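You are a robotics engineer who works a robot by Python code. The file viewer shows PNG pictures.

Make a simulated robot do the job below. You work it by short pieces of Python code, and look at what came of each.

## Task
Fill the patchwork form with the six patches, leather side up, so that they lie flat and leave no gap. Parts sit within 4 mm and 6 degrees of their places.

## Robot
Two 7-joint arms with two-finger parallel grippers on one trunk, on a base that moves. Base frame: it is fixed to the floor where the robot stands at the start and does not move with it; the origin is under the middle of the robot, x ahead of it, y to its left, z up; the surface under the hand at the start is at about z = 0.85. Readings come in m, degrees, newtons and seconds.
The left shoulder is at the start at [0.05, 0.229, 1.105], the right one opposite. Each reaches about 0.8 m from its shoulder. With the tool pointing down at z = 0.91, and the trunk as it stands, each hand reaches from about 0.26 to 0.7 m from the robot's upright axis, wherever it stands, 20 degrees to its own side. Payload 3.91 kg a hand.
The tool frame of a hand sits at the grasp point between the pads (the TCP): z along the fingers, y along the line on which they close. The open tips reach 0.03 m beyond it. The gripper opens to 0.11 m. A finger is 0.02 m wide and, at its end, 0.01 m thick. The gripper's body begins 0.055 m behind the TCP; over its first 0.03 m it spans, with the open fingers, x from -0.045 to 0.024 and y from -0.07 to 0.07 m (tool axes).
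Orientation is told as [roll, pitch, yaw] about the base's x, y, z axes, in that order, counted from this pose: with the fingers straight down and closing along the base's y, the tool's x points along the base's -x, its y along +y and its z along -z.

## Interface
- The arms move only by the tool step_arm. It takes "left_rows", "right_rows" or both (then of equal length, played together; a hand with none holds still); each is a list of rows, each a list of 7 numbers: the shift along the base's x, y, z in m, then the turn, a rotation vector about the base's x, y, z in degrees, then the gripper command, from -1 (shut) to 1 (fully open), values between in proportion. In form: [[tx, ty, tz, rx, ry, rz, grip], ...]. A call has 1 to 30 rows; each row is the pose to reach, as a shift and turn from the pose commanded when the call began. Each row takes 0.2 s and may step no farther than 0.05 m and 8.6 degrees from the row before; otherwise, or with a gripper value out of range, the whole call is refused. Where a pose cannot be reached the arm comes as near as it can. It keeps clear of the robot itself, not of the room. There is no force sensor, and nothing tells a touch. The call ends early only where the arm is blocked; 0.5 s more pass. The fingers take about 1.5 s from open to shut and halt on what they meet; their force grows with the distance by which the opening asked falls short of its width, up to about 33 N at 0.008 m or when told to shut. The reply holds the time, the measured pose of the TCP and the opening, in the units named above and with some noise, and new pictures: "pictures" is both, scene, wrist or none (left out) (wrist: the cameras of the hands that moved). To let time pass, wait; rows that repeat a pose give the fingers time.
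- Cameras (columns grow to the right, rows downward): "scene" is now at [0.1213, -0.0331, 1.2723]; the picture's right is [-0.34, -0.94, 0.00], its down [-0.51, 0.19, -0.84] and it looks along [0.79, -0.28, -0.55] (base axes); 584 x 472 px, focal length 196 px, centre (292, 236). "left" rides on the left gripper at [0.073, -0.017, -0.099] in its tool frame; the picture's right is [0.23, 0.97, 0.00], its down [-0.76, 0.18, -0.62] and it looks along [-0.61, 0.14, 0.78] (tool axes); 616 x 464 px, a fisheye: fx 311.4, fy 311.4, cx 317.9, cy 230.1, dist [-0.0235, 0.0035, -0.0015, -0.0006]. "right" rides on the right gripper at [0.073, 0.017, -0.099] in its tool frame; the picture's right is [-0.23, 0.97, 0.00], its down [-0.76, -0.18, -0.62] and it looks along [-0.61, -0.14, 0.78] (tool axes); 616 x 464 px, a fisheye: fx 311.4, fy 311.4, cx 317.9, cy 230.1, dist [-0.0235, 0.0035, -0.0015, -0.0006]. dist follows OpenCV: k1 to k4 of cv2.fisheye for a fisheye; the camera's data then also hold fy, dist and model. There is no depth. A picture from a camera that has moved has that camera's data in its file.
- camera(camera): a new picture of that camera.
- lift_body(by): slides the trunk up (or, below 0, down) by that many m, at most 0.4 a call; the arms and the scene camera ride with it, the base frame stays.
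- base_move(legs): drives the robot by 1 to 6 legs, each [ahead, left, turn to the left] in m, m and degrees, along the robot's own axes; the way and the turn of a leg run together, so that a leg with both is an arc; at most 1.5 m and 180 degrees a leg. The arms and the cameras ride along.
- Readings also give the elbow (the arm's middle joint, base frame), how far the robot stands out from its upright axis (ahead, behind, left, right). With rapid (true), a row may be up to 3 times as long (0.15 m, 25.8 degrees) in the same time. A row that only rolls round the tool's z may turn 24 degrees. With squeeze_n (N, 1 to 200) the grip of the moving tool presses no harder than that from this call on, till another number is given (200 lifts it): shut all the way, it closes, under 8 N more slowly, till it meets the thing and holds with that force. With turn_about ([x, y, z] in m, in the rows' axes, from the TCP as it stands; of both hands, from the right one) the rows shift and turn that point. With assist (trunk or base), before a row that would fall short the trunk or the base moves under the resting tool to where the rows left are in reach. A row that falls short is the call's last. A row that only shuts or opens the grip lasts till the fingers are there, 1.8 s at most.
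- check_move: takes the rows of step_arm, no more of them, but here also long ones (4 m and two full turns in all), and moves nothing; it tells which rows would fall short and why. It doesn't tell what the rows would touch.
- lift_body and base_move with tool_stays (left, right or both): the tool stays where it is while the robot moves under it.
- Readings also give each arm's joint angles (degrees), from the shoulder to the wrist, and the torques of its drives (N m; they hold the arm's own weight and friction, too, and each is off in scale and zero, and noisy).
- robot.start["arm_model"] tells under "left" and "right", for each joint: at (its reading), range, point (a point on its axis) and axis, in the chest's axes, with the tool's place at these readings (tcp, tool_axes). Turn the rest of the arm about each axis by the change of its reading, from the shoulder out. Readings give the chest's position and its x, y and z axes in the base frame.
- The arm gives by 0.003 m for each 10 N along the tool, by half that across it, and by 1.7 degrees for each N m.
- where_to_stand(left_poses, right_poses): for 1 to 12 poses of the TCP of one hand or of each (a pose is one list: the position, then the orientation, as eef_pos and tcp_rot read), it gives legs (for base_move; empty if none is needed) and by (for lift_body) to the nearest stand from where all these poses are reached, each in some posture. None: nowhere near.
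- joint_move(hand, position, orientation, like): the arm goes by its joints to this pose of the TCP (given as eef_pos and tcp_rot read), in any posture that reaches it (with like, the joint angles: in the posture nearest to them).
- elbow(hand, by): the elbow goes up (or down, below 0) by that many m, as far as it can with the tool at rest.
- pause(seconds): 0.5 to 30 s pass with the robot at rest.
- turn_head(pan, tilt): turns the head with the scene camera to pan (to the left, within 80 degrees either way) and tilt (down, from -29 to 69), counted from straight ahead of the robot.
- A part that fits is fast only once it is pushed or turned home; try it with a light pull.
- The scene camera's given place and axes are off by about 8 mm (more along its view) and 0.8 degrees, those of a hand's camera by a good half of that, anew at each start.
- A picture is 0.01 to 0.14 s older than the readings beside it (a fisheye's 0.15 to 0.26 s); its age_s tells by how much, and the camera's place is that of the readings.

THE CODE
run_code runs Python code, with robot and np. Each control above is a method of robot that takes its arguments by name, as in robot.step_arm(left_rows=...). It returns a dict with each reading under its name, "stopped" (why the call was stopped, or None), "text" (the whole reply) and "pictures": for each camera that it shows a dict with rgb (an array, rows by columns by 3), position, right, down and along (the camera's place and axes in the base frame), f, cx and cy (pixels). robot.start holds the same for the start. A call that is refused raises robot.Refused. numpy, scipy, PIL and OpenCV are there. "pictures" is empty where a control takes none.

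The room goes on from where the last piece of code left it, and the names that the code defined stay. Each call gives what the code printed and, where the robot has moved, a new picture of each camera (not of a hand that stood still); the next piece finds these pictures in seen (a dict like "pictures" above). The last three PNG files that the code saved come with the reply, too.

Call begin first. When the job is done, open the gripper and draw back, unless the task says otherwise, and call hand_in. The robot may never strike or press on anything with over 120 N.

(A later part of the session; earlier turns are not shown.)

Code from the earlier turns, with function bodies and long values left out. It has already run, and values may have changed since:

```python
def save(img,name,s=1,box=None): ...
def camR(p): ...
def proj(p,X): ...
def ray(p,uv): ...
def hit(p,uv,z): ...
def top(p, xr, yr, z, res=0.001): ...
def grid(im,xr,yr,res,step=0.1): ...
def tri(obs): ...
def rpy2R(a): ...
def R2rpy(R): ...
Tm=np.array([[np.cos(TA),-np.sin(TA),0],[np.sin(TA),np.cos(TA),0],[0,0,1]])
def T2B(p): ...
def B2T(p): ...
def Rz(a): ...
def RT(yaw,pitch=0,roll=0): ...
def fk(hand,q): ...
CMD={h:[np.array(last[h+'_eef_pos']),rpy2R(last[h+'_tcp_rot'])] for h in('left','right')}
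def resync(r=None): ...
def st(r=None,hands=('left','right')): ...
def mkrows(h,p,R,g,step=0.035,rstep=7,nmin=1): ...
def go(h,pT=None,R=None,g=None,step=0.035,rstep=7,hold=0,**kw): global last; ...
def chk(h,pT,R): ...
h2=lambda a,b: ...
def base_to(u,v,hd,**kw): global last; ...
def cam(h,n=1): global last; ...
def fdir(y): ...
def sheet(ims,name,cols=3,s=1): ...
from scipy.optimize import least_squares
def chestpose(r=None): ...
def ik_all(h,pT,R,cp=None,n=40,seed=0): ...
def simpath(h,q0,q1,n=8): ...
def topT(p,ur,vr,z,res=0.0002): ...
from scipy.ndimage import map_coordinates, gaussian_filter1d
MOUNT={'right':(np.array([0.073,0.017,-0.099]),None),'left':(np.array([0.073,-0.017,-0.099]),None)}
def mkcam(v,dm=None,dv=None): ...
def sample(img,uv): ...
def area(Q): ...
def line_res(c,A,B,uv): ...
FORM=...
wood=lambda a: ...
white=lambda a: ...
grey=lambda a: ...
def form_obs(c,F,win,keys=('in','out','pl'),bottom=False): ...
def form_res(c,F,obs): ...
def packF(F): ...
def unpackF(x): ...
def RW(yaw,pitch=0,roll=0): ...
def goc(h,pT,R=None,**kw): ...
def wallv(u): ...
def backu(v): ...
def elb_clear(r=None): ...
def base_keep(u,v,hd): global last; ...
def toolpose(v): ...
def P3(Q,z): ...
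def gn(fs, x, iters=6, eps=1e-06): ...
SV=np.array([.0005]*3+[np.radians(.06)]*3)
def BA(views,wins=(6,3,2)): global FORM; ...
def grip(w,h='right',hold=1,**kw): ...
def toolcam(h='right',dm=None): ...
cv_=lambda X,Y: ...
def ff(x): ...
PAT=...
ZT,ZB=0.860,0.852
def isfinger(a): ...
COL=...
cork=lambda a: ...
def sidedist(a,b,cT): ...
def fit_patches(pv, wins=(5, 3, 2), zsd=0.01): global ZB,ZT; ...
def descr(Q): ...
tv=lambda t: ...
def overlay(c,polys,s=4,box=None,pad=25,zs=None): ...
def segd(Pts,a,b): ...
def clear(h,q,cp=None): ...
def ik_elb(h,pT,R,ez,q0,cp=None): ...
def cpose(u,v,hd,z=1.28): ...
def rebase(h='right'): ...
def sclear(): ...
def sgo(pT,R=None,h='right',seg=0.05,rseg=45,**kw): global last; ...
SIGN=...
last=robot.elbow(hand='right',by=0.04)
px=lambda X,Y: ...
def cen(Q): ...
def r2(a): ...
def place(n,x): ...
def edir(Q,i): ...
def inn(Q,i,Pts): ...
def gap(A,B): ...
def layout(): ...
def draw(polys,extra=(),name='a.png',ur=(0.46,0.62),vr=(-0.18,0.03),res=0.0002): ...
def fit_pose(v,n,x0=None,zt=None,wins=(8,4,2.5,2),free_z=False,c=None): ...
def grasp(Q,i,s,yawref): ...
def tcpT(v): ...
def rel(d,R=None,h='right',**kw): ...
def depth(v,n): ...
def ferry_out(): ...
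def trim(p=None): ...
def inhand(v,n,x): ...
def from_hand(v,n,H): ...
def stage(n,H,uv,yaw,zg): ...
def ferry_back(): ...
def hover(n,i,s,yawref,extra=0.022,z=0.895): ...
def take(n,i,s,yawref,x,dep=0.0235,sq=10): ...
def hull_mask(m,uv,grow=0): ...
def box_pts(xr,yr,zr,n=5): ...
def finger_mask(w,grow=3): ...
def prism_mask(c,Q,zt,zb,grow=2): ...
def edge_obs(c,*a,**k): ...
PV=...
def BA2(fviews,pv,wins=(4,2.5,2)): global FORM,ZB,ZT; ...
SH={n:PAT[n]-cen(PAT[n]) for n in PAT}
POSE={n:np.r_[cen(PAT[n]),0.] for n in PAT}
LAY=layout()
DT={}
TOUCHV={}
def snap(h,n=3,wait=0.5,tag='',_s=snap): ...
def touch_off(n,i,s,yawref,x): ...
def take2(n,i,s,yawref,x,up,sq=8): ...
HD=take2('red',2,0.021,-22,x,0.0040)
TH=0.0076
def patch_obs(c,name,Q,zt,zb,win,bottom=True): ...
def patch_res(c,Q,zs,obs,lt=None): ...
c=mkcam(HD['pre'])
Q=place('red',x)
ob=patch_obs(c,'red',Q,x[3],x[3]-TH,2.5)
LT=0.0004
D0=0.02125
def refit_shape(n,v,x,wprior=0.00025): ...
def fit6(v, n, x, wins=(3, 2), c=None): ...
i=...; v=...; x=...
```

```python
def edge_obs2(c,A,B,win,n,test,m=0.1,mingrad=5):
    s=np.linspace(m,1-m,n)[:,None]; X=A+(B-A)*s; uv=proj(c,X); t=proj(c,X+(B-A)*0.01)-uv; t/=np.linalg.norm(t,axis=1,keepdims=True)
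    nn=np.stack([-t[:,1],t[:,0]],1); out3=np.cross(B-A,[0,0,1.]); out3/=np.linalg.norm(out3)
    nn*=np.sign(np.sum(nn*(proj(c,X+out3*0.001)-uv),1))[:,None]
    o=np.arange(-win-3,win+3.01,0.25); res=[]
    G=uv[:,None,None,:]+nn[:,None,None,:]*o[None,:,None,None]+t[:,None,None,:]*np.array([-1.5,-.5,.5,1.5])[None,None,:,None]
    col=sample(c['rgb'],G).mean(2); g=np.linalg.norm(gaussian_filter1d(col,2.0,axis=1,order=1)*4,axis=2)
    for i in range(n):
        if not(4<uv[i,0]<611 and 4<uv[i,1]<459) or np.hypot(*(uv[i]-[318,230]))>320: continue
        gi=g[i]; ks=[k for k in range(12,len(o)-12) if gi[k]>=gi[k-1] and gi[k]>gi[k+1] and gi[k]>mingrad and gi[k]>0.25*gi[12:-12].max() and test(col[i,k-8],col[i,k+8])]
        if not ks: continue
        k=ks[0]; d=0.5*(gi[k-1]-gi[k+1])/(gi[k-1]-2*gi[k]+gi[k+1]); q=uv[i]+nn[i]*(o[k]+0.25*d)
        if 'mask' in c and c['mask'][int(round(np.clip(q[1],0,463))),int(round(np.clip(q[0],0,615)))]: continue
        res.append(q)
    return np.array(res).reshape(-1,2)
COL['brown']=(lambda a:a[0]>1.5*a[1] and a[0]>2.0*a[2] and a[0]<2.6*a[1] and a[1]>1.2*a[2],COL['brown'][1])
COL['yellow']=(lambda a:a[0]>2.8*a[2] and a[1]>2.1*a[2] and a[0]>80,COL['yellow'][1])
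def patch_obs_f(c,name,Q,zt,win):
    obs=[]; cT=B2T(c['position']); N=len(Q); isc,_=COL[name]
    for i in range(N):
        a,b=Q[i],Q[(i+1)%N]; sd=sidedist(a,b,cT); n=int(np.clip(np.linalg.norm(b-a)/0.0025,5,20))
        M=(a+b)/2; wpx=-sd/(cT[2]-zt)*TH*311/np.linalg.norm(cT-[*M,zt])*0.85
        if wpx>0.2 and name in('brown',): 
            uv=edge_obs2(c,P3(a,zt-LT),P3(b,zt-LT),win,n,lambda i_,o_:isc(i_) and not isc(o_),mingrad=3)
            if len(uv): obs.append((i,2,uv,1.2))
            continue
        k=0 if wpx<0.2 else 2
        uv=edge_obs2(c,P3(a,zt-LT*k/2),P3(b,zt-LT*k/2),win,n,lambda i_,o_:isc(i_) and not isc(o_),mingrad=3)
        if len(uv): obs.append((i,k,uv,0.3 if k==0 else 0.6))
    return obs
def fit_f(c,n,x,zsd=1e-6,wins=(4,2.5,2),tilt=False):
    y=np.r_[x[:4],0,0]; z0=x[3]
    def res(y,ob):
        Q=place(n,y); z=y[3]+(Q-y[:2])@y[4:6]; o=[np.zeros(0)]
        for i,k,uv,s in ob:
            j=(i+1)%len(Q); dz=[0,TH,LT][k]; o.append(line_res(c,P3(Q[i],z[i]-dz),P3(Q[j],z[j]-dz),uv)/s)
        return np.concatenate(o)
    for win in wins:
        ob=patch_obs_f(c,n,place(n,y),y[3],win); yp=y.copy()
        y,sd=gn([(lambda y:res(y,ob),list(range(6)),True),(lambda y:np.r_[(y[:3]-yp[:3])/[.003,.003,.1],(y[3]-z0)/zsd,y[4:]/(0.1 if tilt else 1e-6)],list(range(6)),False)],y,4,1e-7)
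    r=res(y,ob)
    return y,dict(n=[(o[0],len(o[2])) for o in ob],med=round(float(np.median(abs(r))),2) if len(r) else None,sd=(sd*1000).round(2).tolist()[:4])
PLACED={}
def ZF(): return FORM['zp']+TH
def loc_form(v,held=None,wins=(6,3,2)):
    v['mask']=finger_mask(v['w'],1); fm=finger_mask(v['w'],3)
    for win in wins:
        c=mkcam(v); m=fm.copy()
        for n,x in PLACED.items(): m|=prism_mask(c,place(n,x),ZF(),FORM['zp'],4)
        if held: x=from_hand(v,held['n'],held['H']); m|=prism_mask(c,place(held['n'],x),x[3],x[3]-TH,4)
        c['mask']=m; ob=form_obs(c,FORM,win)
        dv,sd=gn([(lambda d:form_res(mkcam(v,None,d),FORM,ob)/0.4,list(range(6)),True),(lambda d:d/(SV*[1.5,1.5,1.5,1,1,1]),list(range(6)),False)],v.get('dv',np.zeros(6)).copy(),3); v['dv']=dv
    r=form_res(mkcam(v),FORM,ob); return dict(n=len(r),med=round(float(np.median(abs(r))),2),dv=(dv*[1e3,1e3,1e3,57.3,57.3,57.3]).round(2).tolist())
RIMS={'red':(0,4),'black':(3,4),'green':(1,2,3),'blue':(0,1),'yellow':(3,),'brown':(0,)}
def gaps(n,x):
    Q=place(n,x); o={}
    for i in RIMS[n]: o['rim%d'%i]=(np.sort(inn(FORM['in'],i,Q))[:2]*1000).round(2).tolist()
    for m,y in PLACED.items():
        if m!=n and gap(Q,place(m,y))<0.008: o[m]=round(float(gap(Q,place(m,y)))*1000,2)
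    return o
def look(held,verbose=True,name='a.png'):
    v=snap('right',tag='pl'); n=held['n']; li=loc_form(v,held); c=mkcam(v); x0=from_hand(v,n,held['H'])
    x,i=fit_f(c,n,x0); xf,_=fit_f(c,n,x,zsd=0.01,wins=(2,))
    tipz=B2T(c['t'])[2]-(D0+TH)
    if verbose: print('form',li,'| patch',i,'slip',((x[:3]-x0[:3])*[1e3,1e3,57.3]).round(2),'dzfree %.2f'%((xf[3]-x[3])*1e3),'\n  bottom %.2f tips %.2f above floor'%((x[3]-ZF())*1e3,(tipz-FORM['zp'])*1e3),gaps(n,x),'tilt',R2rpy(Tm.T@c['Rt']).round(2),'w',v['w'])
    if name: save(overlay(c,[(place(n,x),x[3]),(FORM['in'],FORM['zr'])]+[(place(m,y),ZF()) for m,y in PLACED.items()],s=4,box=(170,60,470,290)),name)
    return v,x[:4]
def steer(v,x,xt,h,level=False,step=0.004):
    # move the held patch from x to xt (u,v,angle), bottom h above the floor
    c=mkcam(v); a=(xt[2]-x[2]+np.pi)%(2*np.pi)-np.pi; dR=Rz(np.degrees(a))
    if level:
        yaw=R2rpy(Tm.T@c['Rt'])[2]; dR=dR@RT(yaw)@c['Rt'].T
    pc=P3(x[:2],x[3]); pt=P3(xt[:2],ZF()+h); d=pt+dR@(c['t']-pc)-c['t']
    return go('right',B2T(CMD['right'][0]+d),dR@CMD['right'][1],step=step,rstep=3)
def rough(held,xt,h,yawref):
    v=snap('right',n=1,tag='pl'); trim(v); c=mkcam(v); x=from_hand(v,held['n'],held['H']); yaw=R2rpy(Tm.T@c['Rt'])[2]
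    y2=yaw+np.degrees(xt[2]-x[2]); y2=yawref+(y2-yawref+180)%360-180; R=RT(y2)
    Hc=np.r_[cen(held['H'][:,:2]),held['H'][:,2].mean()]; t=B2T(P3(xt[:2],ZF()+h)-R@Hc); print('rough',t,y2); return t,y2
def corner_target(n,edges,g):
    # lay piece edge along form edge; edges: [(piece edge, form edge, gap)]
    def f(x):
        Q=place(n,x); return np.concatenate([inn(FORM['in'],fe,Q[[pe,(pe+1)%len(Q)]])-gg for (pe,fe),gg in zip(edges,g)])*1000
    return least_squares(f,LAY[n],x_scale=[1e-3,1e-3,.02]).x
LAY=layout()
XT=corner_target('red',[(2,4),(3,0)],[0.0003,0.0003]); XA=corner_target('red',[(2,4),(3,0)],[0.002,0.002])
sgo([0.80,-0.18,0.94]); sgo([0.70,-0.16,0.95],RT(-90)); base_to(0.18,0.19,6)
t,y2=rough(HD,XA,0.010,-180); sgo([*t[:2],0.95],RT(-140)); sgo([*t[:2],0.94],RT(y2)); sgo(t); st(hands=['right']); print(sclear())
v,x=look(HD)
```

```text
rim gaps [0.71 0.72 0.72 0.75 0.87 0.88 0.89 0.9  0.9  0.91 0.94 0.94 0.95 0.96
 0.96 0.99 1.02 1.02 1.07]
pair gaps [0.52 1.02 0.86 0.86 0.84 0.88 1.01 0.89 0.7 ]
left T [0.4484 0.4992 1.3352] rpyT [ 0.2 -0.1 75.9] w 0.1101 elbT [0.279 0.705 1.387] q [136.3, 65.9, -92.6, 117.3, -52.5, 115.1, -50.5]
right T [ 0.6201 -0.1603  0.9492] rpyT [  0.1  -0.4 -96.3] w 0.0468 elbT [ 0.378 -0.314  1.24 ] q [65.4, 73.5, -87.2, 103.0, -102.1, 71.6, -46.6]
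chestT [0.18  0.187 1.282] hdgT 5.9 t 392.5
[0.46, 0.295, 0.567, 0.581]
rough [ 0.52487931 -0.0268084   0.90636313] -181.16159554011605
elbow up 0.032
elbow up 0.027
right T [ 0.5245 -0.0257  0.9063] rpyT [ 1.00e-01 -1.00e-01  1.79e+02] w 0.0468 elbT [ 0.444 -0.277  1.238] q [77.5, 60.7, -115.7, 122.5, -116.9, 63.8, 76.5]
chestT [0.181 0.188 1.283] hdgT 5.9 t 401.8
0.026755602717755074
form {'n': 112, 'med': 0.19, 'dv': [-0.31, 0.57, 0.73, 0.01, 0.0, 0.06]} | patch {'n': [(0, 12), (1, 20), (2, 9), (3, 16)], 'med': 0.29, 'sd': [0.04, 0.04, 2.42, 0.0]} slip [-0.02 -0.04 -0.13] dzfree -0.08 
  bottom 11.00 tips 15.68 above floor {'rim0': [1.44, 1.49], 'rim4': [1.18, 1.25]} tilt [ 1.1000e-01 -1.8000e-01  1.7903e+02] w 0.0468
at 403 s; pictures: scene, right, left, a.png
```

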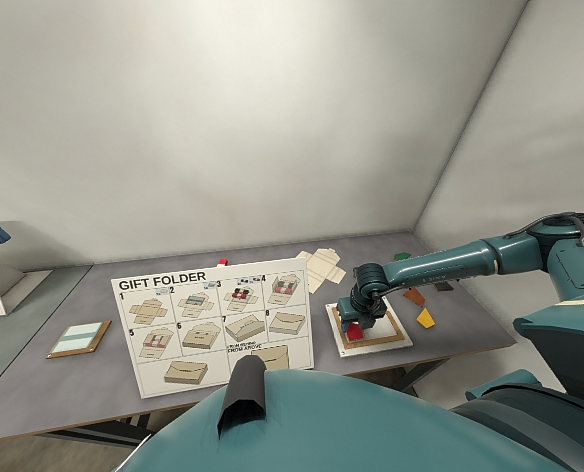

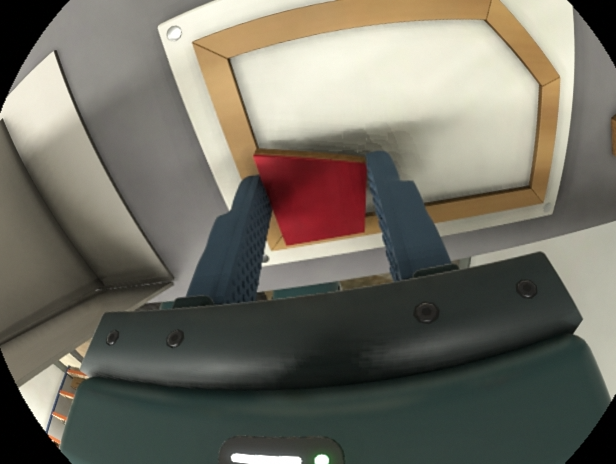

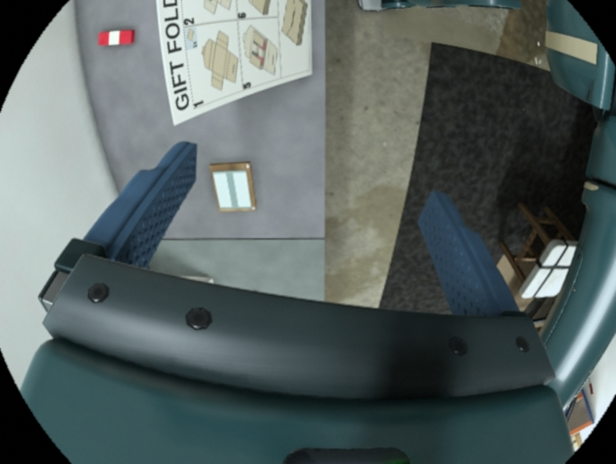

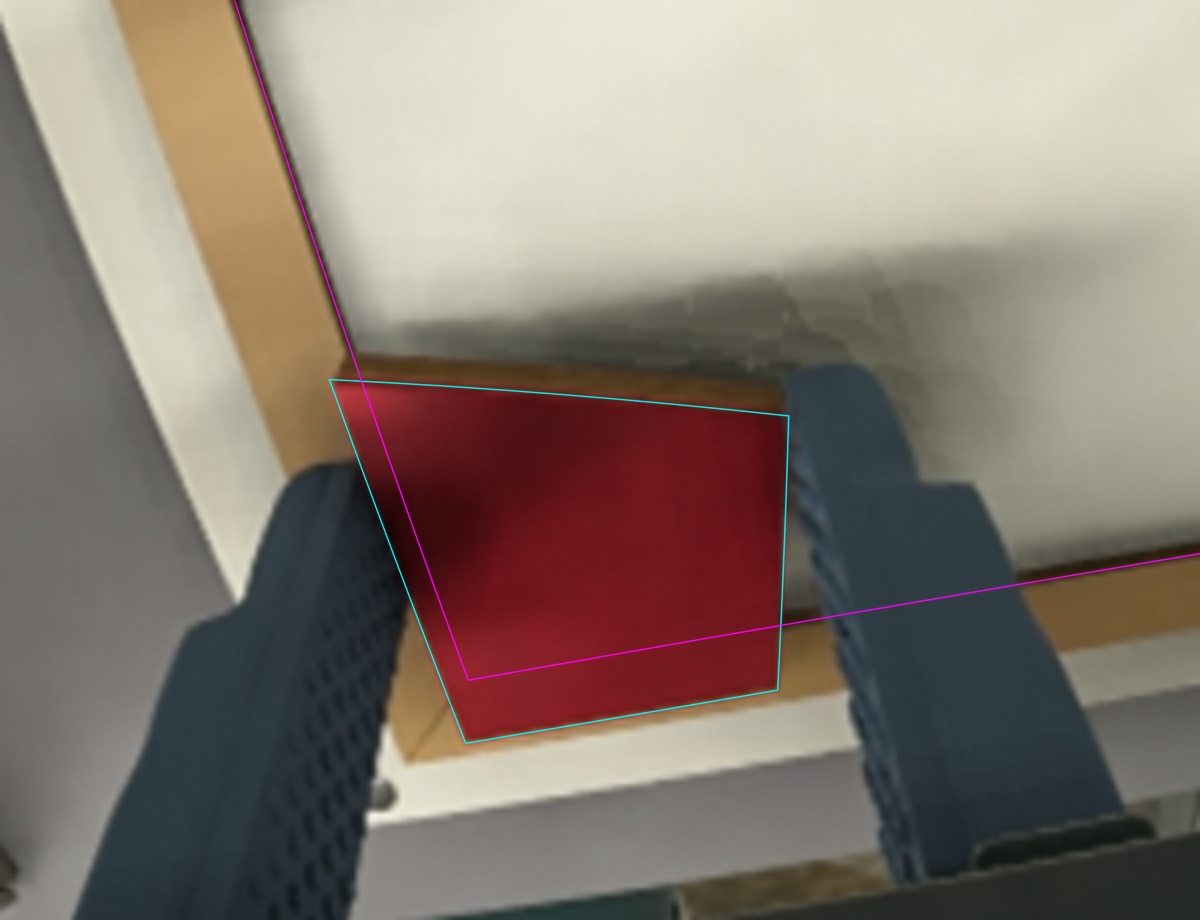

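```python
def clear(h,q,cp=None):
    c,Rc=cp or chestpose(); t,R,pts,_=fk(h,q); W=lambda p:B2T(Rc@p+c)
    S,E,Wr,T=W(pts[1]),W(pts[3]),W(pts[5]),W(t); cm=W(t+R@MOUNT[h][0]); b1,b2=W(t+R@[0,.05,-.07]),W(t+R@[0,-.05,-.07])
    return min(segd(SIGN,S,E)-0.075,segd(SIGN,E,Wr)-0.06,segd(SIGN,Wr,T)-0.05,segd(SIGN,cm,cm+[0,0,.05])-0.035,segd(SIGN,b1,b2)-0.03)
steer(v,x,XA,0.005,level=True); v,x=look(HD)
steer(v,x,XA,0.0012); v,x=look(HD)
steer(v,x,XT,0.0005); v,x=look(HD)
```

```text
form {'n': 118, 'med': 0.23, 'dv': [-0.0, 0.7, 0.49, -0.03, 0.03, 0.02]} | patch {'n': [(0, 12), (1, 20), (2, 9), (3, 16)], 'med': 0.38, 'sd': [0.04, 0.04, 2.4, 0.0]} slip [ 0.06 -0.07  0.02] dzfree -0.30 
  bottom 5.66 tips 10.42 above floor {'rim0': [1.81, 1.96], 'rim4': [2.25, 2.46]} tilt [1.1000e-01 3.2000e-01 1.7903e+02] w 0.0468
form {'n': 115, 'med': 0.23, 'dv': [-0.05, 0.77, -0.44, -0.04, 0.04, -0.0]} | patch {'n': [(0, 12), (1, 20), (2, 9), (3, 16)], 'med': 0.34, 'sd': [0.04, 0.04, 2.32, 0.0]} slip [0.05 0.02 0.11] dzfree -0.08 
  bottom 1.18 tips 5.93 above floor {'rim0': [2.18, 2.4], 'rim4': [2.13, 2.42]} tilt [7.0000e-02 3.0000e-01 1.7903e+02] w 0.0468
form {'n': 113, 'med': 0.21, 'dv': [-0.17, 1.45, 0.34, -0.01, 0.02, 0.04]} | patch {'n': [(0, 12), (1, 20), (2, 9), (3, 16)], 'med': 0.31, 'sd': [0.04, 0.04, 2.41, 0.0]} slip [-0.14 -0.07 -0.07] dzfree -0.06 
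  bottom 0.66 tips 5.42 above floor {'rim0': [-0.12, 0.11], 'rim4': [-0.24, 0.06]} tilt [  0.25   0.33 178.59] w 0.0468
at 408 s; pictures: scene, right, a.png
```

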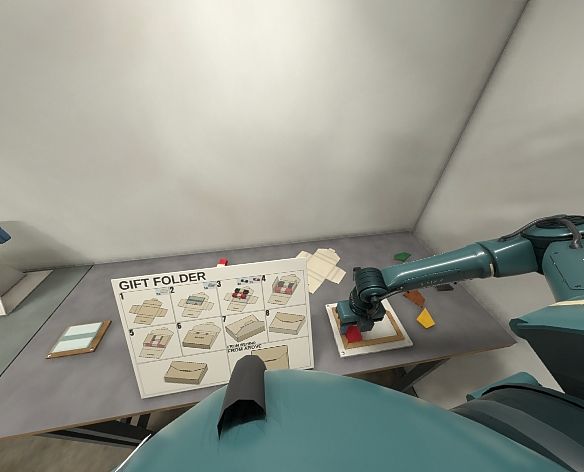

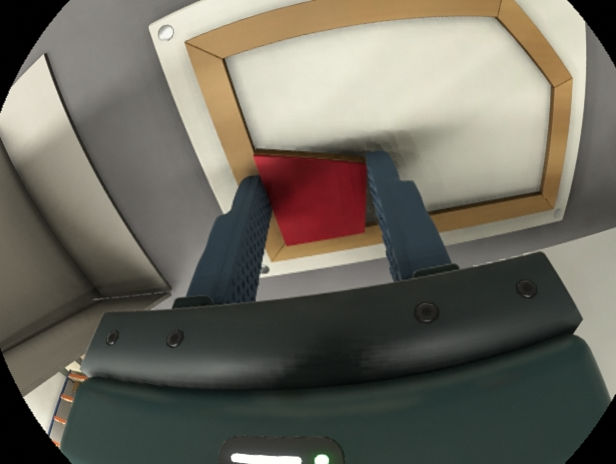

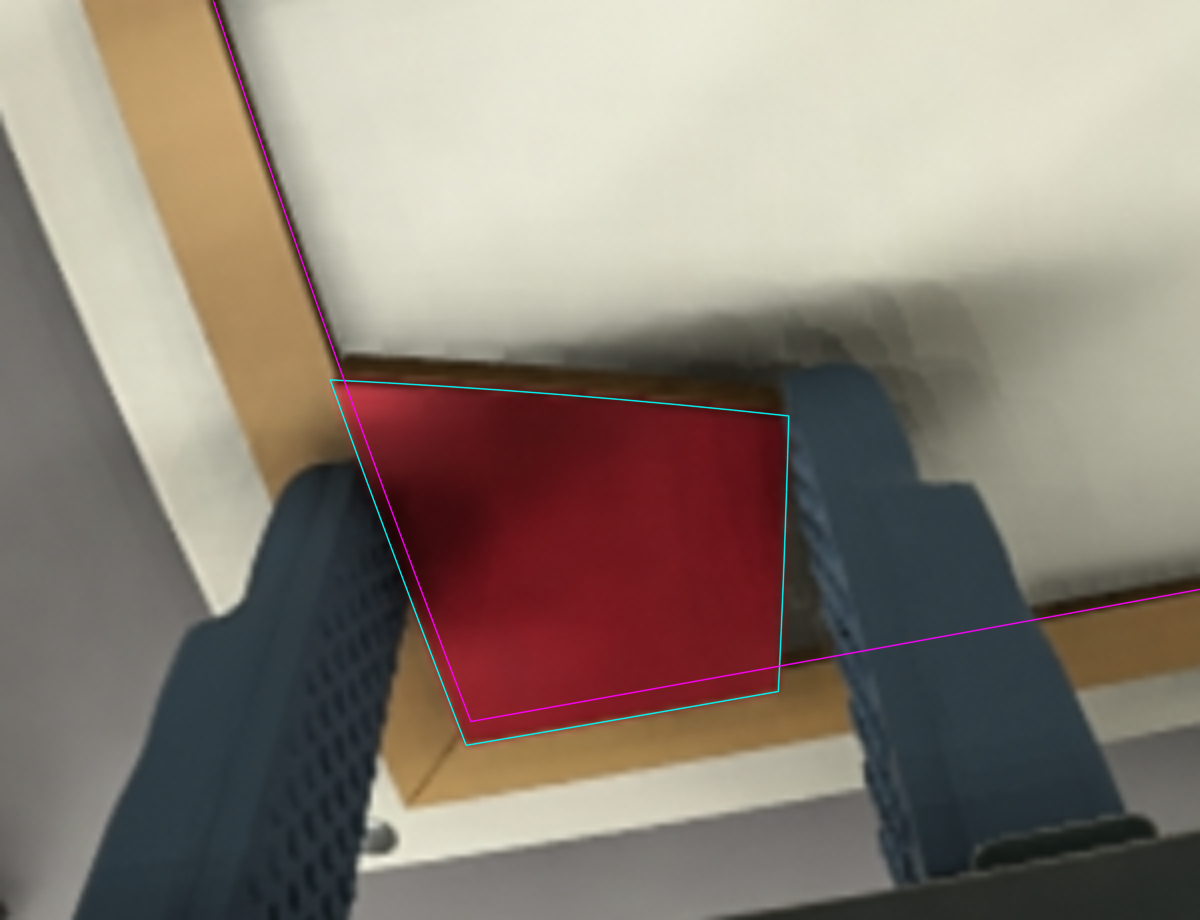

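```python
def release(held,x,extra=0.006,up=0.025):
    n=held['n']; grip(last['right_grip_width']+extra,hold=2); PLACED[n]=x[:3].copy()
    v=snap('right',tag='rel'); survey(v,[n],show=False)
    rel([0,0,0.006],step=0.003); rel([0,0,up-0.006],step=0.01)
    v=snap('right',tag='rel'); survey(v); return v
def survey(v,names=None,show=True,name='a.png',box=(150,20,490,300)):
    li=loc_form(v); c=mkcam(v); print('form',li)
    for n in names or list(PLACED):
        x,i=fit_f(c,n,np.r_[PLACED[n],ZF()]); y,_=fit_f(c,n,x,zsd=0.01,wins=(2,),tilt=True)
        if sum(k[1]>3 for k in i['n'])>=3:
            print(n,'moved',((x[:3]-PLACED[n])*[1e3,1e3,57.3]).round(2),i['n'],i['med'],'dz %.2f tilt'%((y[3]-ZF())*1e3),np.degrees(y[4:]).round(1)); PLACED[n]=x[:3].copy()
        else: print(n,'poorly seen',i['n'])
    for n in names or list(PLACED): print('  ',n,gaps(n,PLACED[n]))
    if show: save(overlay(c,[(FORM['in'],FORM['zr'])]+[(place(m,y),ZF()) for m,y in PLACED.items()],s=4,box=box),name)
steer(v,x,XT,0.0001); v,x=look(HD)
v=release(HD,x)
```

```text
form {'n': 112, 'med': 0.2, 'dv': [-0.2, 1.49, 0.33, -0.01, 0.03, 0.01]} | patch {'n': [(0, 12), (1, 18), (2, 9), (3, 16)], 'med': 0.31, 'sd': [0.04, 0.04, 2.53, 0.0]} slip [-0.16 -0.07 -0.02] dzfree -0.02 
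  bottom 0.65 tips 5.41 above floor {'rim0': [-0.11, 0.07], 'rim4': [-0.21, 0.03]} tilt [  0.24   0.31 178.61] w 0.0468
form {'n': 113, 'med': 0.21, 'dv': [-0.22, 0.73, -0.2, 0.0, 0.02, 0.03]}
red moved [-0.49  0.14 -0.03] [(0, 15), (1, 18), (2, 14), (3, 16)] 0.8 dz 0.63 tilt [-0.3 -0.2]
   red {'rim0': [-0.61, -0.41], 'rim4': [-0.35, -0.09]}
form {'n': 122, 'med': 0.17, 'dv': [-0.06, -0.15, -0.06, -0.03, 0.01, 0.04]}
red moved [ 0.08 -0.08 -0.09] [(0, 15), (1, 17), (2, 20), (3, 16)] 0.39 dz 0.21 tilt [0.7 0.1]
   red {'rim0': [-0.56, -0.3], 'rim4': [-0.31, 0.03]}
at 414 s; pictures: scene, right, a.png
```

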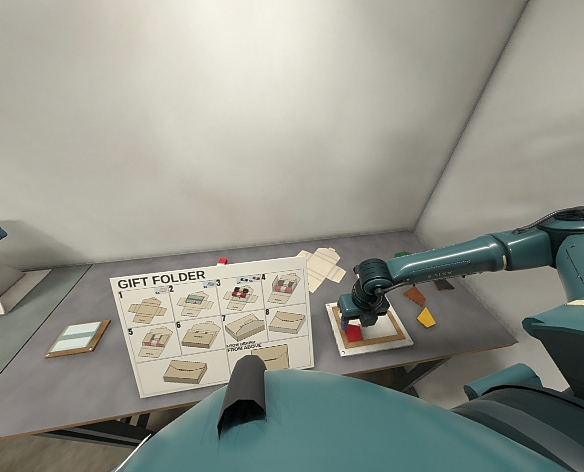

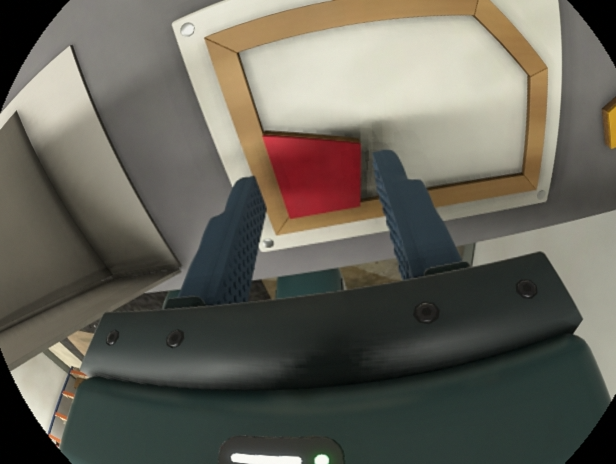

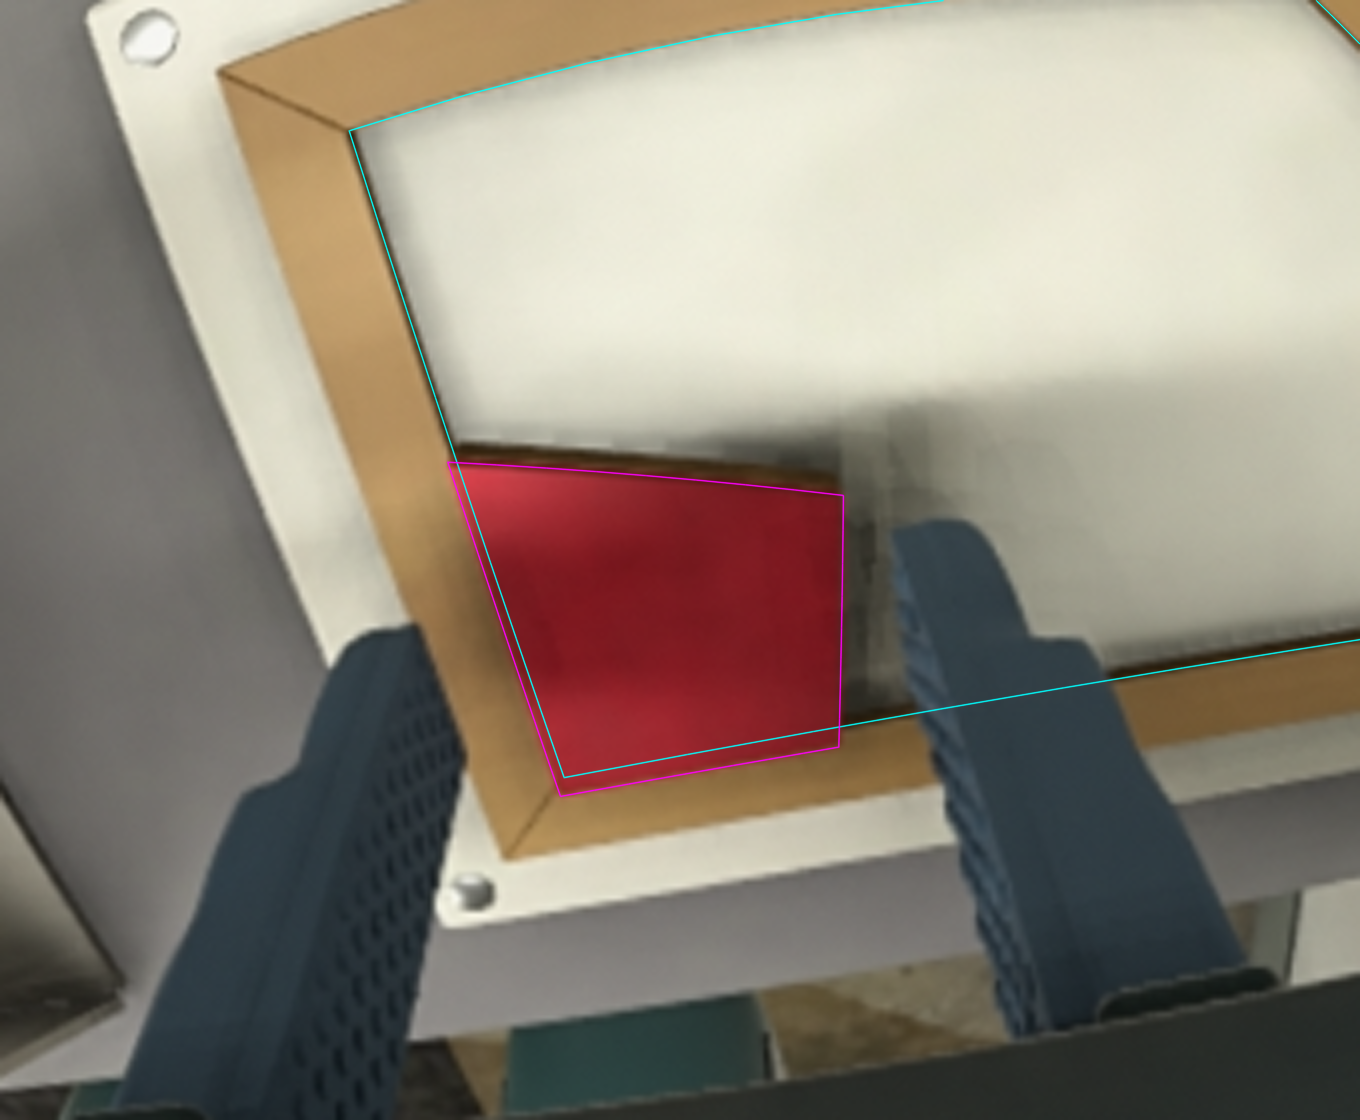

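```python
def multi(views,names,free_shape=False,wins=(3,2),tilt=False):
    out={}
    cs=[mkcam(v) for v in views]
    for n in names:
        y=np.r_[PLACED[n],ZF(),0,0,np.zeros(SH[n].size)]
        def poly(y): return (SH[n]+y[6:].reshape(-1,2))@r2(y[2]).T+y[:2]
        def res(y,obs):
            Q=poly(y); z=y[3]+(Q-y[:2])@y[4:6]; o=[np.zeros(0)]
            for c,ob in zip(cs,obs):
                for i,k,uv,s in ob:
                    j=(i+1)%len(Q); dz=[0,TH,LT][k]; o.append(line_res(c,P3(Q[i],z[i]-dz),P3(Q[j],z[j]-dz),uv)/s)
            return np.concatenate(o)
        for win in wins:
            obs=[patch_obs_f(c,n,poly(y),y[3],win) for c in cs]; idx=list(range(len(y))); yp=y.copy()
            y,sd=gn([(lambda y:res(y,obs),idx,True),(lambda y:np.r_[(y[:4]-yp[:4])/[.005,.005,.1,.005],y[4:6]/(0.1 if tilt else 1e-6),y[6:]/(0.0004 if free_shape else 1e-7)],idx,False)],y,3,1e-7)
        if free_shape: SH[n]=SH[n]+y[6:].reshape(-1,2); print(descr(SH[n]))
        PLACED[n]=y[:3].copy(); out[n]=y[:6]; print(n,'top above floor %.2f'%((y[3]-FORM['zp'])*1e3),'tilt',np.degrees(y[4:6]).round(2),'med %.2f'%np.median(abs(res(y,obs))))
    for n in names: print('  ',n,gaps(n,PLACED[n]))
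    return out
def tour(spots):
    vs=[]
    for pos,yaw in spots:
        sgo(pos,RT(yaw),g=1); v=snap('right',tag='tour'); print(loc_form(v)); vs.append(v)
    return vs
sgo([0.53,-0.05,0.94])
vs=tour([([0.53,-0.05,0.94],-180),([0.53,-0.05,0.94],-90),([0.52,-0.05,0.94],-10)])
o=multi(vs,['red']); o=multi(vs,['red'],free_shape=True,tilt=True)
sheet([overlay(mkcam(v),[(place('red',PLACED['red']),o['red'][3])],s=5,pad=15) for v in vs],'a.png',3)
```

```text
{'n': 149, 'med': 0.15, 'dv': [0.22, 0.51, 0.33, -0.03, -0.03, 0.05]}
{'n': 125, 'med': 0.18, 'dv': [-0.09, -0.68, 0.14, -0.02, -0.04, 0.13]}
{'n': 109, 'med': 0.2, 'dv': [0.44, -0.12, 0.18, -0.02, -0.06, 0.05]}
red top above floor 8.02 tilt [-0.  0.] med 0.61
   red {'rim0': [-0.28, 0.03], 'rim4': [-0.23, 0.18]}
('L', array([38.2, 50.2, 53.3, 41.1]), 'ang@v', array([99.5, 98.6, 71.7, 90.3]), 'area', 2044)
red top above floor 8.15 tilt [-0.99  0.22] med 0.81
   red {'rim0': [0.09, 0.41], 'rim4': [-0.14, 0.14]}
at 426 s; pictures: scene, right, a.png
```

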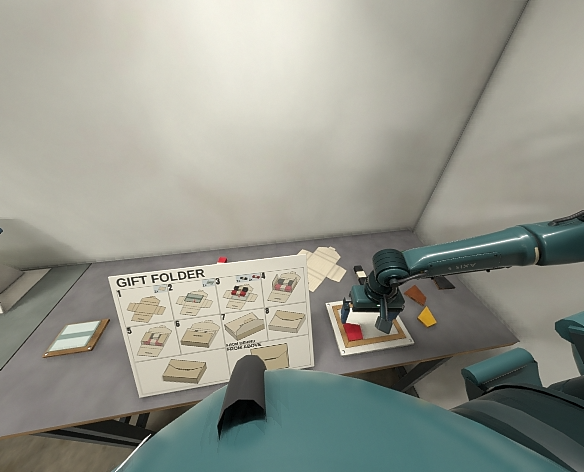

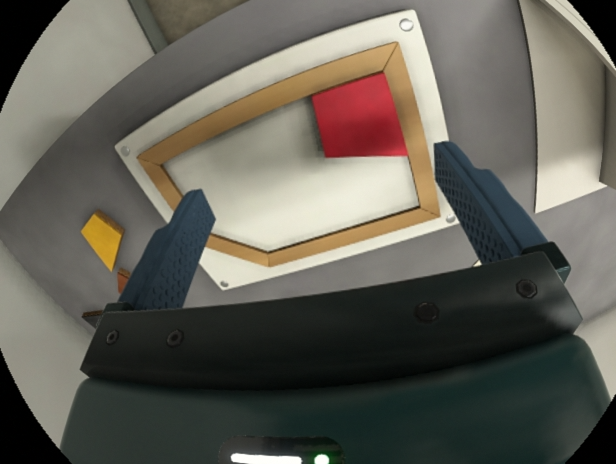

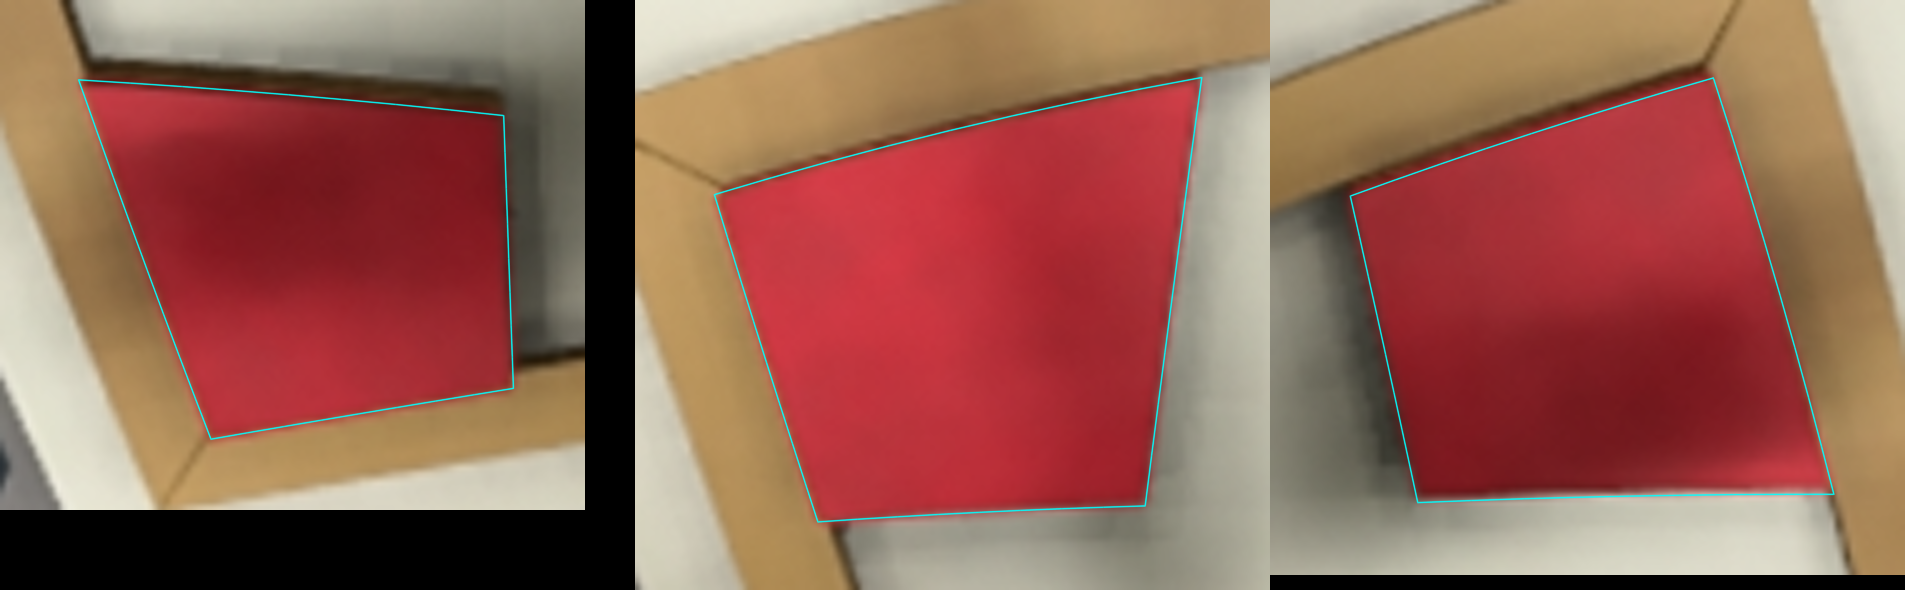

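```python
TH=0.008
def ZF(): return FORM['zp']+0.0081
_Qr=place('red',PLACED['red']); refit_shape('red',TOUCHV['red'],np.r_[POSE['red'],0.859],0.001); o=multi(vs,['red'])
sgo([0.56,-0.15,0.95],RT(-60)); sgo([0.63,-0.36,0.95],RT(-95)); st(hands=['right']); print(elb_clear())
p=snap('right',tag='wall'); ur=(0.5,0.8);vr=(-0.54,-0.28)
save(grid(topT(mkcam(p),ur,vr,0.8517,0.0003),ur,vr,0.0003,0.02),'b.png')
p,x=hover('black',1,0.020,-95)
```

```text
red old ('L', array([38.2, 50.2, 53.3, 41.1]), 'ang@v', array([99.5, 98.6, 71.7, 90.3]), 'area', 2044)
red new ('L', array([38.6, 50.1, 53.5, 41.1]), 'ang@v', array([99.6, 98.4, 71.9, 90.1]), 'area', 2057)
DT 0.021073661950369305
red top above floor 8.14 tilt [-0.  0.] med 0.55
   red {'rim0': [-0.17, 0.14], 'rim4': [-0.2, 0.21]}
right T [ 0.6291 -0.3623  0.9502] rpyT [ -0.1   0.4 -94.8] w 0.1097 elbT [ 0.358 -0.327  1.265] q [87.9, 79.7, -114.3, 72.1, -81.2, 65.0, -88.8]
chestT [0.18  0.188 1.277] hdgT 5.9 t 432.7
0.14785355607106482
[ 0.63450131 -0.40145666] -95.0496675986505 0.056203106282673415
[-2.64282219e-05  7.20423441e-04  7.29442037e-05 -7.45602369e-09] {'n': [(0, 20), (1, 20), (2, 20), (3, 16)], 'med': 0.28, 'sd': [0.04, 0.05, 2.32, 0.0]}
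[ 0.63064799 -0.41041028  0.00153979  0.8590902 ] {'n': [(0, 20), (1, 20), (2, 20), (3, 13)], 'med': 0.22, 'sd': [0.07, 0.14, 2.01, 0.19]} [ 0.63473775 -0.40061699  0.896012  ]
right T [ 0.6344 -0.401   0.8955] rpyT [  0.2  -0.1 -94.9] w 0.0783 elbT [ 0.393 -0.311  1.244] q [82.3, 71.6, -122.5, 55.4, -66.9, 56.3, -101.6]
chestT [0.181 0.189 1.27 ] hdgT 5.9 t 437.9
sign 0.3392790677167879
at 438 s; pictures: scene, right, b.png, a.png
```

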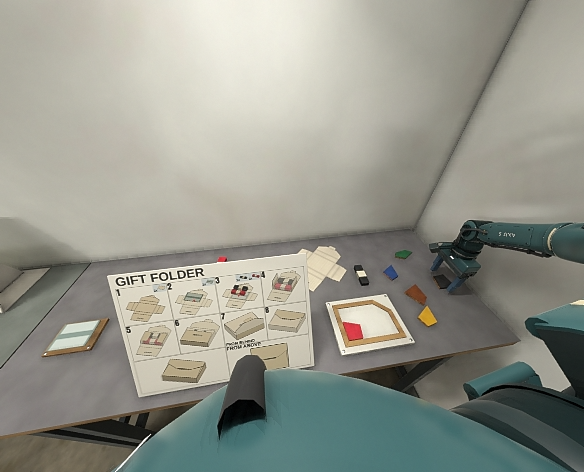

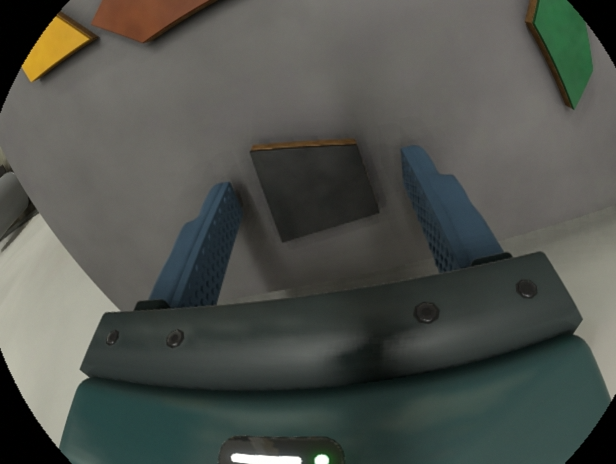

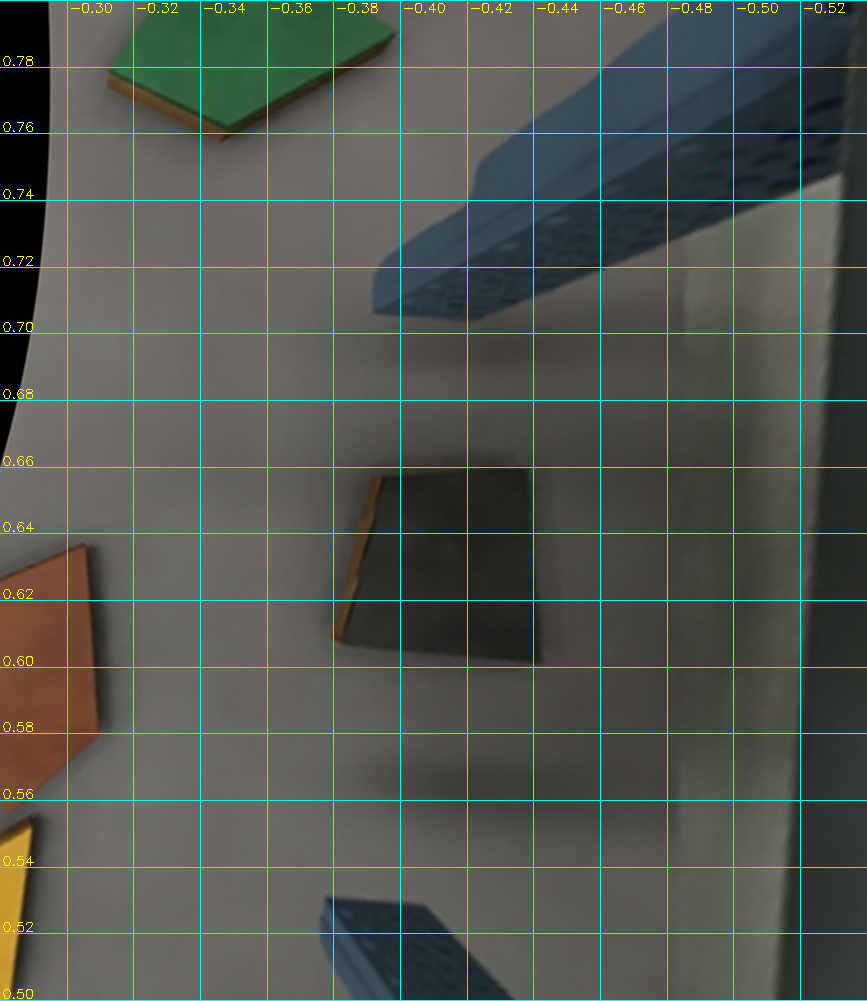

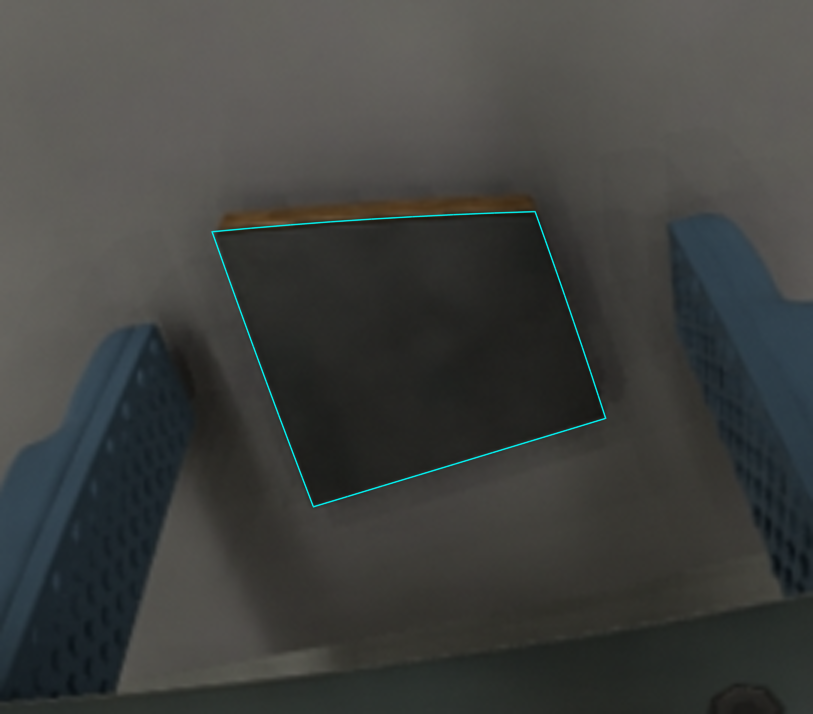

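```python
Hk,zg,_,_=take('black',1,0.020,-95,x,dep=0.0232,sq=8)
uv=(0.665,-0.362); sgo([*uv,0.90]); p=trim(); x0=from_hand(p,'black',Hk); xx,i=fit_pose(p,'black',x0[:3],x0[3],free_z=True); print((xx-x0)*1000)
go('right',[*uv,zg-0.0003],RT(-95),step=0.005); grip(0.078,hold=2); rel([0,0,0.015],step=0.01)
p=snap('right',tag='st_black'); x0=from_hand(p,'black',Hk); x,i=fit_pose(p,'black',x0[:3]); POSE['black']=x[:3]; print(x,i)
p,x=hover('black',1,0.0435,-95)
```

```text
depth 0.022504609742104886
depth 0.023785021303529108
width 0.0524 expected 0.0562 depth 0.022000472938920157 {'n': [(0, 20), (1, 6), (2, 20)], 'med': 0.19, 'sd': [0.1, 0.16, 3.0, 0.21]}
after lift 0.0524 [ 1.91 -1.14 -3.48 -1.5 ] {'n': [(0, 20), (1, 10), (2, 20), (3, 4)], 'med': 0.17, 'sd': [0.08, 0.15, 2.4, 0.19]}
[ 1.87394947 -1.14583902 -3.41144591 -1.52810322]
[ 0.66249443 -0.36916151  0.00390638  0.85928684] {'n': [(0, 20), (1, 20), (2, 20), (3, 14)], 'med': 0.34, 'sd': [0.03, 0.04, 1.87, 0.0]}
[ 0.66438219 -0.38340934] -94.82584841584668 0.056203106282673415
[-1.11074296e-04  5.06652785e-04 -1.05916360e-03 -1.88825867e-08] {'n': [(0, 20), (1, 20), (2, 20), (3, 16)], 'med': 0.6, 'sd': [0.03, 0.05, 2.03, 0.0]}
[ 0.66271406 -0.36936784  0.00329471  0.85866237] {'n': [(0, 20), (1, 20), (2, 20), (3, 16)], 'med': 0.59, 'sd': [0.03, 0.07, 1.68, 0.11]} [ 0.66512758 -0.38381237  0.89523175]
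right T [ 0.6644 -0.3835  0.8954] rpyT [ -0.2  -0.1 -94.9] w 0.0777 elbT [ 0.424 -0.295  1.238] q [80.1, 65.7, -120.3, 49.6, -65.4, 58.4, -101.1]
chestT [0.181 0.188 1.271] hdgT 5.9 t 457.2
sign 0.3330414211729804
at 457 s; pictures: scene, right, a.png
```

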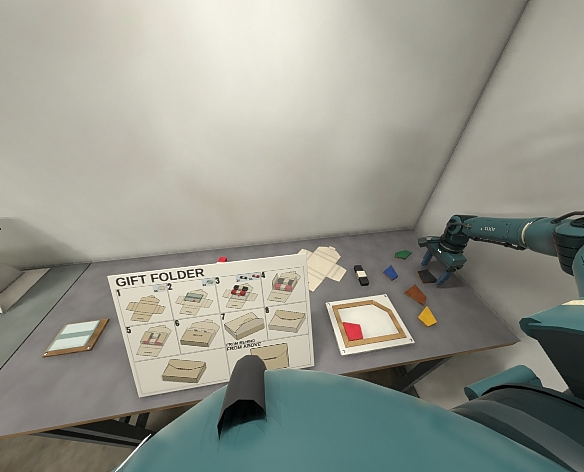

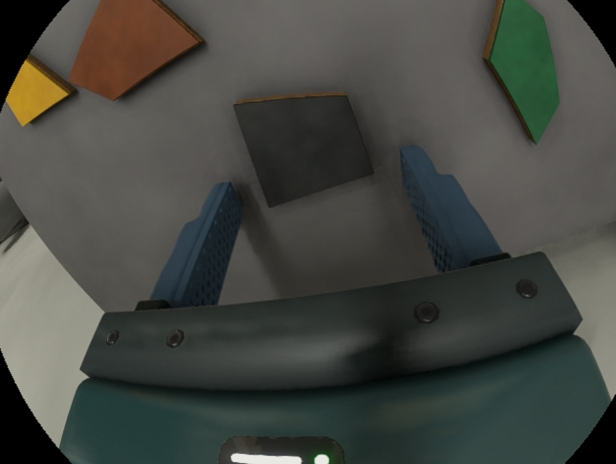

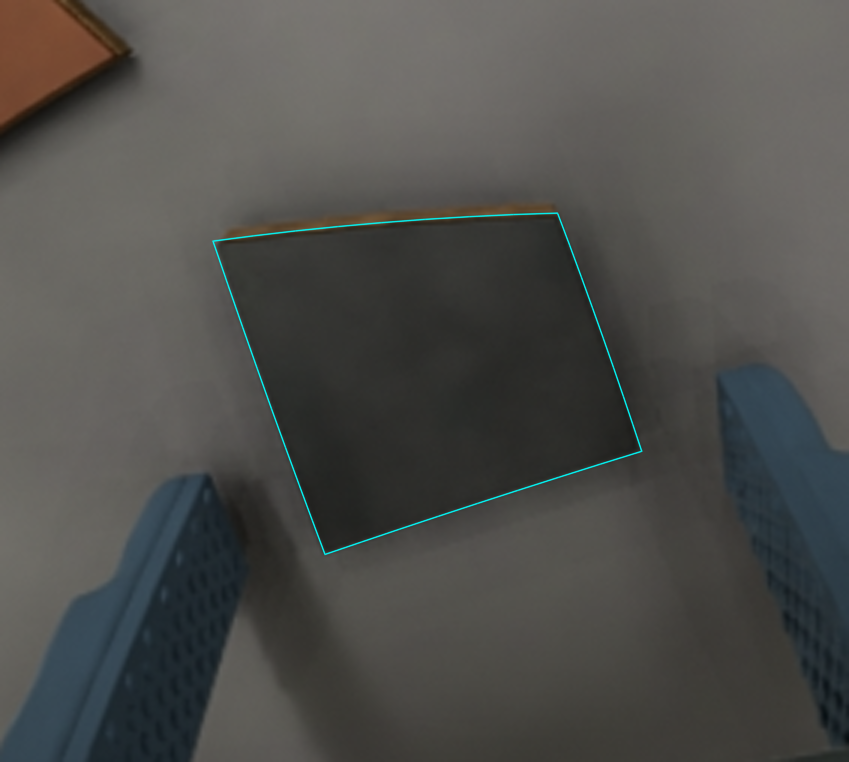

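```python
HD=take2('black',1,0.0435,-95,x,0.0042)
def finish_take(HD,x,wprior=0.0004):
    n=HD['n']; refit_shape(n,TOUCHV[n],x,wprior)
    for k in('pre','p','p2'):
        v=HD[k]; x0=from_hand(v,n,HD['H']); xx,i=fit_pose(v,n,x0[:3],x0[3],free_z=True); y,sd,m=fit6(v,n,xx)
        print(k,'up',round(1000*(tcpT(v)[2]-xx[3]-DT[n]),2),i['med'],i['n'],'tilt',np.degrees(y[4:]).round(2),np.degrees(sd[4:]).round(2),round(m,2),'tooltilt',R2rpy(Tm.T@mkcam(v)['Rt']).round(2))
    HD['H']=inhand(v,n,xx); print((HD['H']*1000).round(1))
finish_take(HD,x)
```

```text
cmd 0.8845 read 0.8846 depth 0.0254 [9.25, 3.23, 2.97, -1.77]
cmd 0.8832 read 0.8840 depth 0.0244 [9.29, 2.9, 2.98, -1.79]
cmd 0.8819 read 0.8823 depth 0.0229 [9.33, 3.2, 2.93, -1.86]
cmd 0.8806 read 0.8809 depth 0.0219 [9.28, 3.06, 2.92, -1.78]
cmd 0.8793 read 0.8810 depth 0.0213 [8.35, 2.73, 2.56, -1.33]
cmd 0.8780 read 0.8811 depth 0.0213 [7.81, 2.44, 2.36, -1.18]
up 3.05 off [-0.27 -0.6 ] -0.13
up 4.14 off [-0.12  0.39] -0.18
width 0.0557 expected 0.0562 up 0.004320477537574918 {'n': [(0, 20), (1, 11), (2, 20), (3, 13)], 'med': 0.37, 'sd': [0.03, 0.07, 2.02, 0.12]} moved [ 0.54 -0.05 11.17 -0.14]
after lift 0.0557 [-0.06 -0.06 -0.9  -0.12] {'n': [(0, 20), (1, 11), (2, 20), (3, 13)], 'med': 0.32, 'sd': [0.03, 0.07, 2.02, 0.12]}
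black old ('L', array([50.2, 58.2, 56.9, 42. ]), 'ang@v', array([108.1,  81. ,  81.1,  89.8]), 'area', 2637)
black new ('L', array([50.2, 57.8, 57.1, 41.5]), 'ang@v', array([108.2,  81.2,  80.8,  89.8]), 'area', 2621)
DT 0.02120630105311483
pre up 4.13 0.23 [(0, 20), (1, 20), (2, 20), (3, 16)] tilt [-0.08  0.12] [0.28 0.2 ] 0.3 tooltilt [ 5.000e-02  1.800e-01 -9.473e+01]
p up 4.11 0.2 [(0, 20), (1, 11), (2, 20), (3, 13)] tilt [-0.34  0.03] [0.38 0.2 ] 0.21 tooltilt [ 6.000e-02  1.800e-01 -9.473e+01]
p2 up 4.25 0.19 [(0, 20), (1, 11), (2, 20), (3, 13)] tilt [-0.23 -0.37] [0.38 0.2 ] 0.14 tooltilt [-3.00e-02  1.60e-01 -9.47e+01]
[[ 35.7  21.7  25.5]
 [ 43.4 -27.9  25.6]
 [-14.4 -27.9  25.4]
 [ -5.3  28.5  25.4]]
at 475 s; pictures: scene, right, a.png
```

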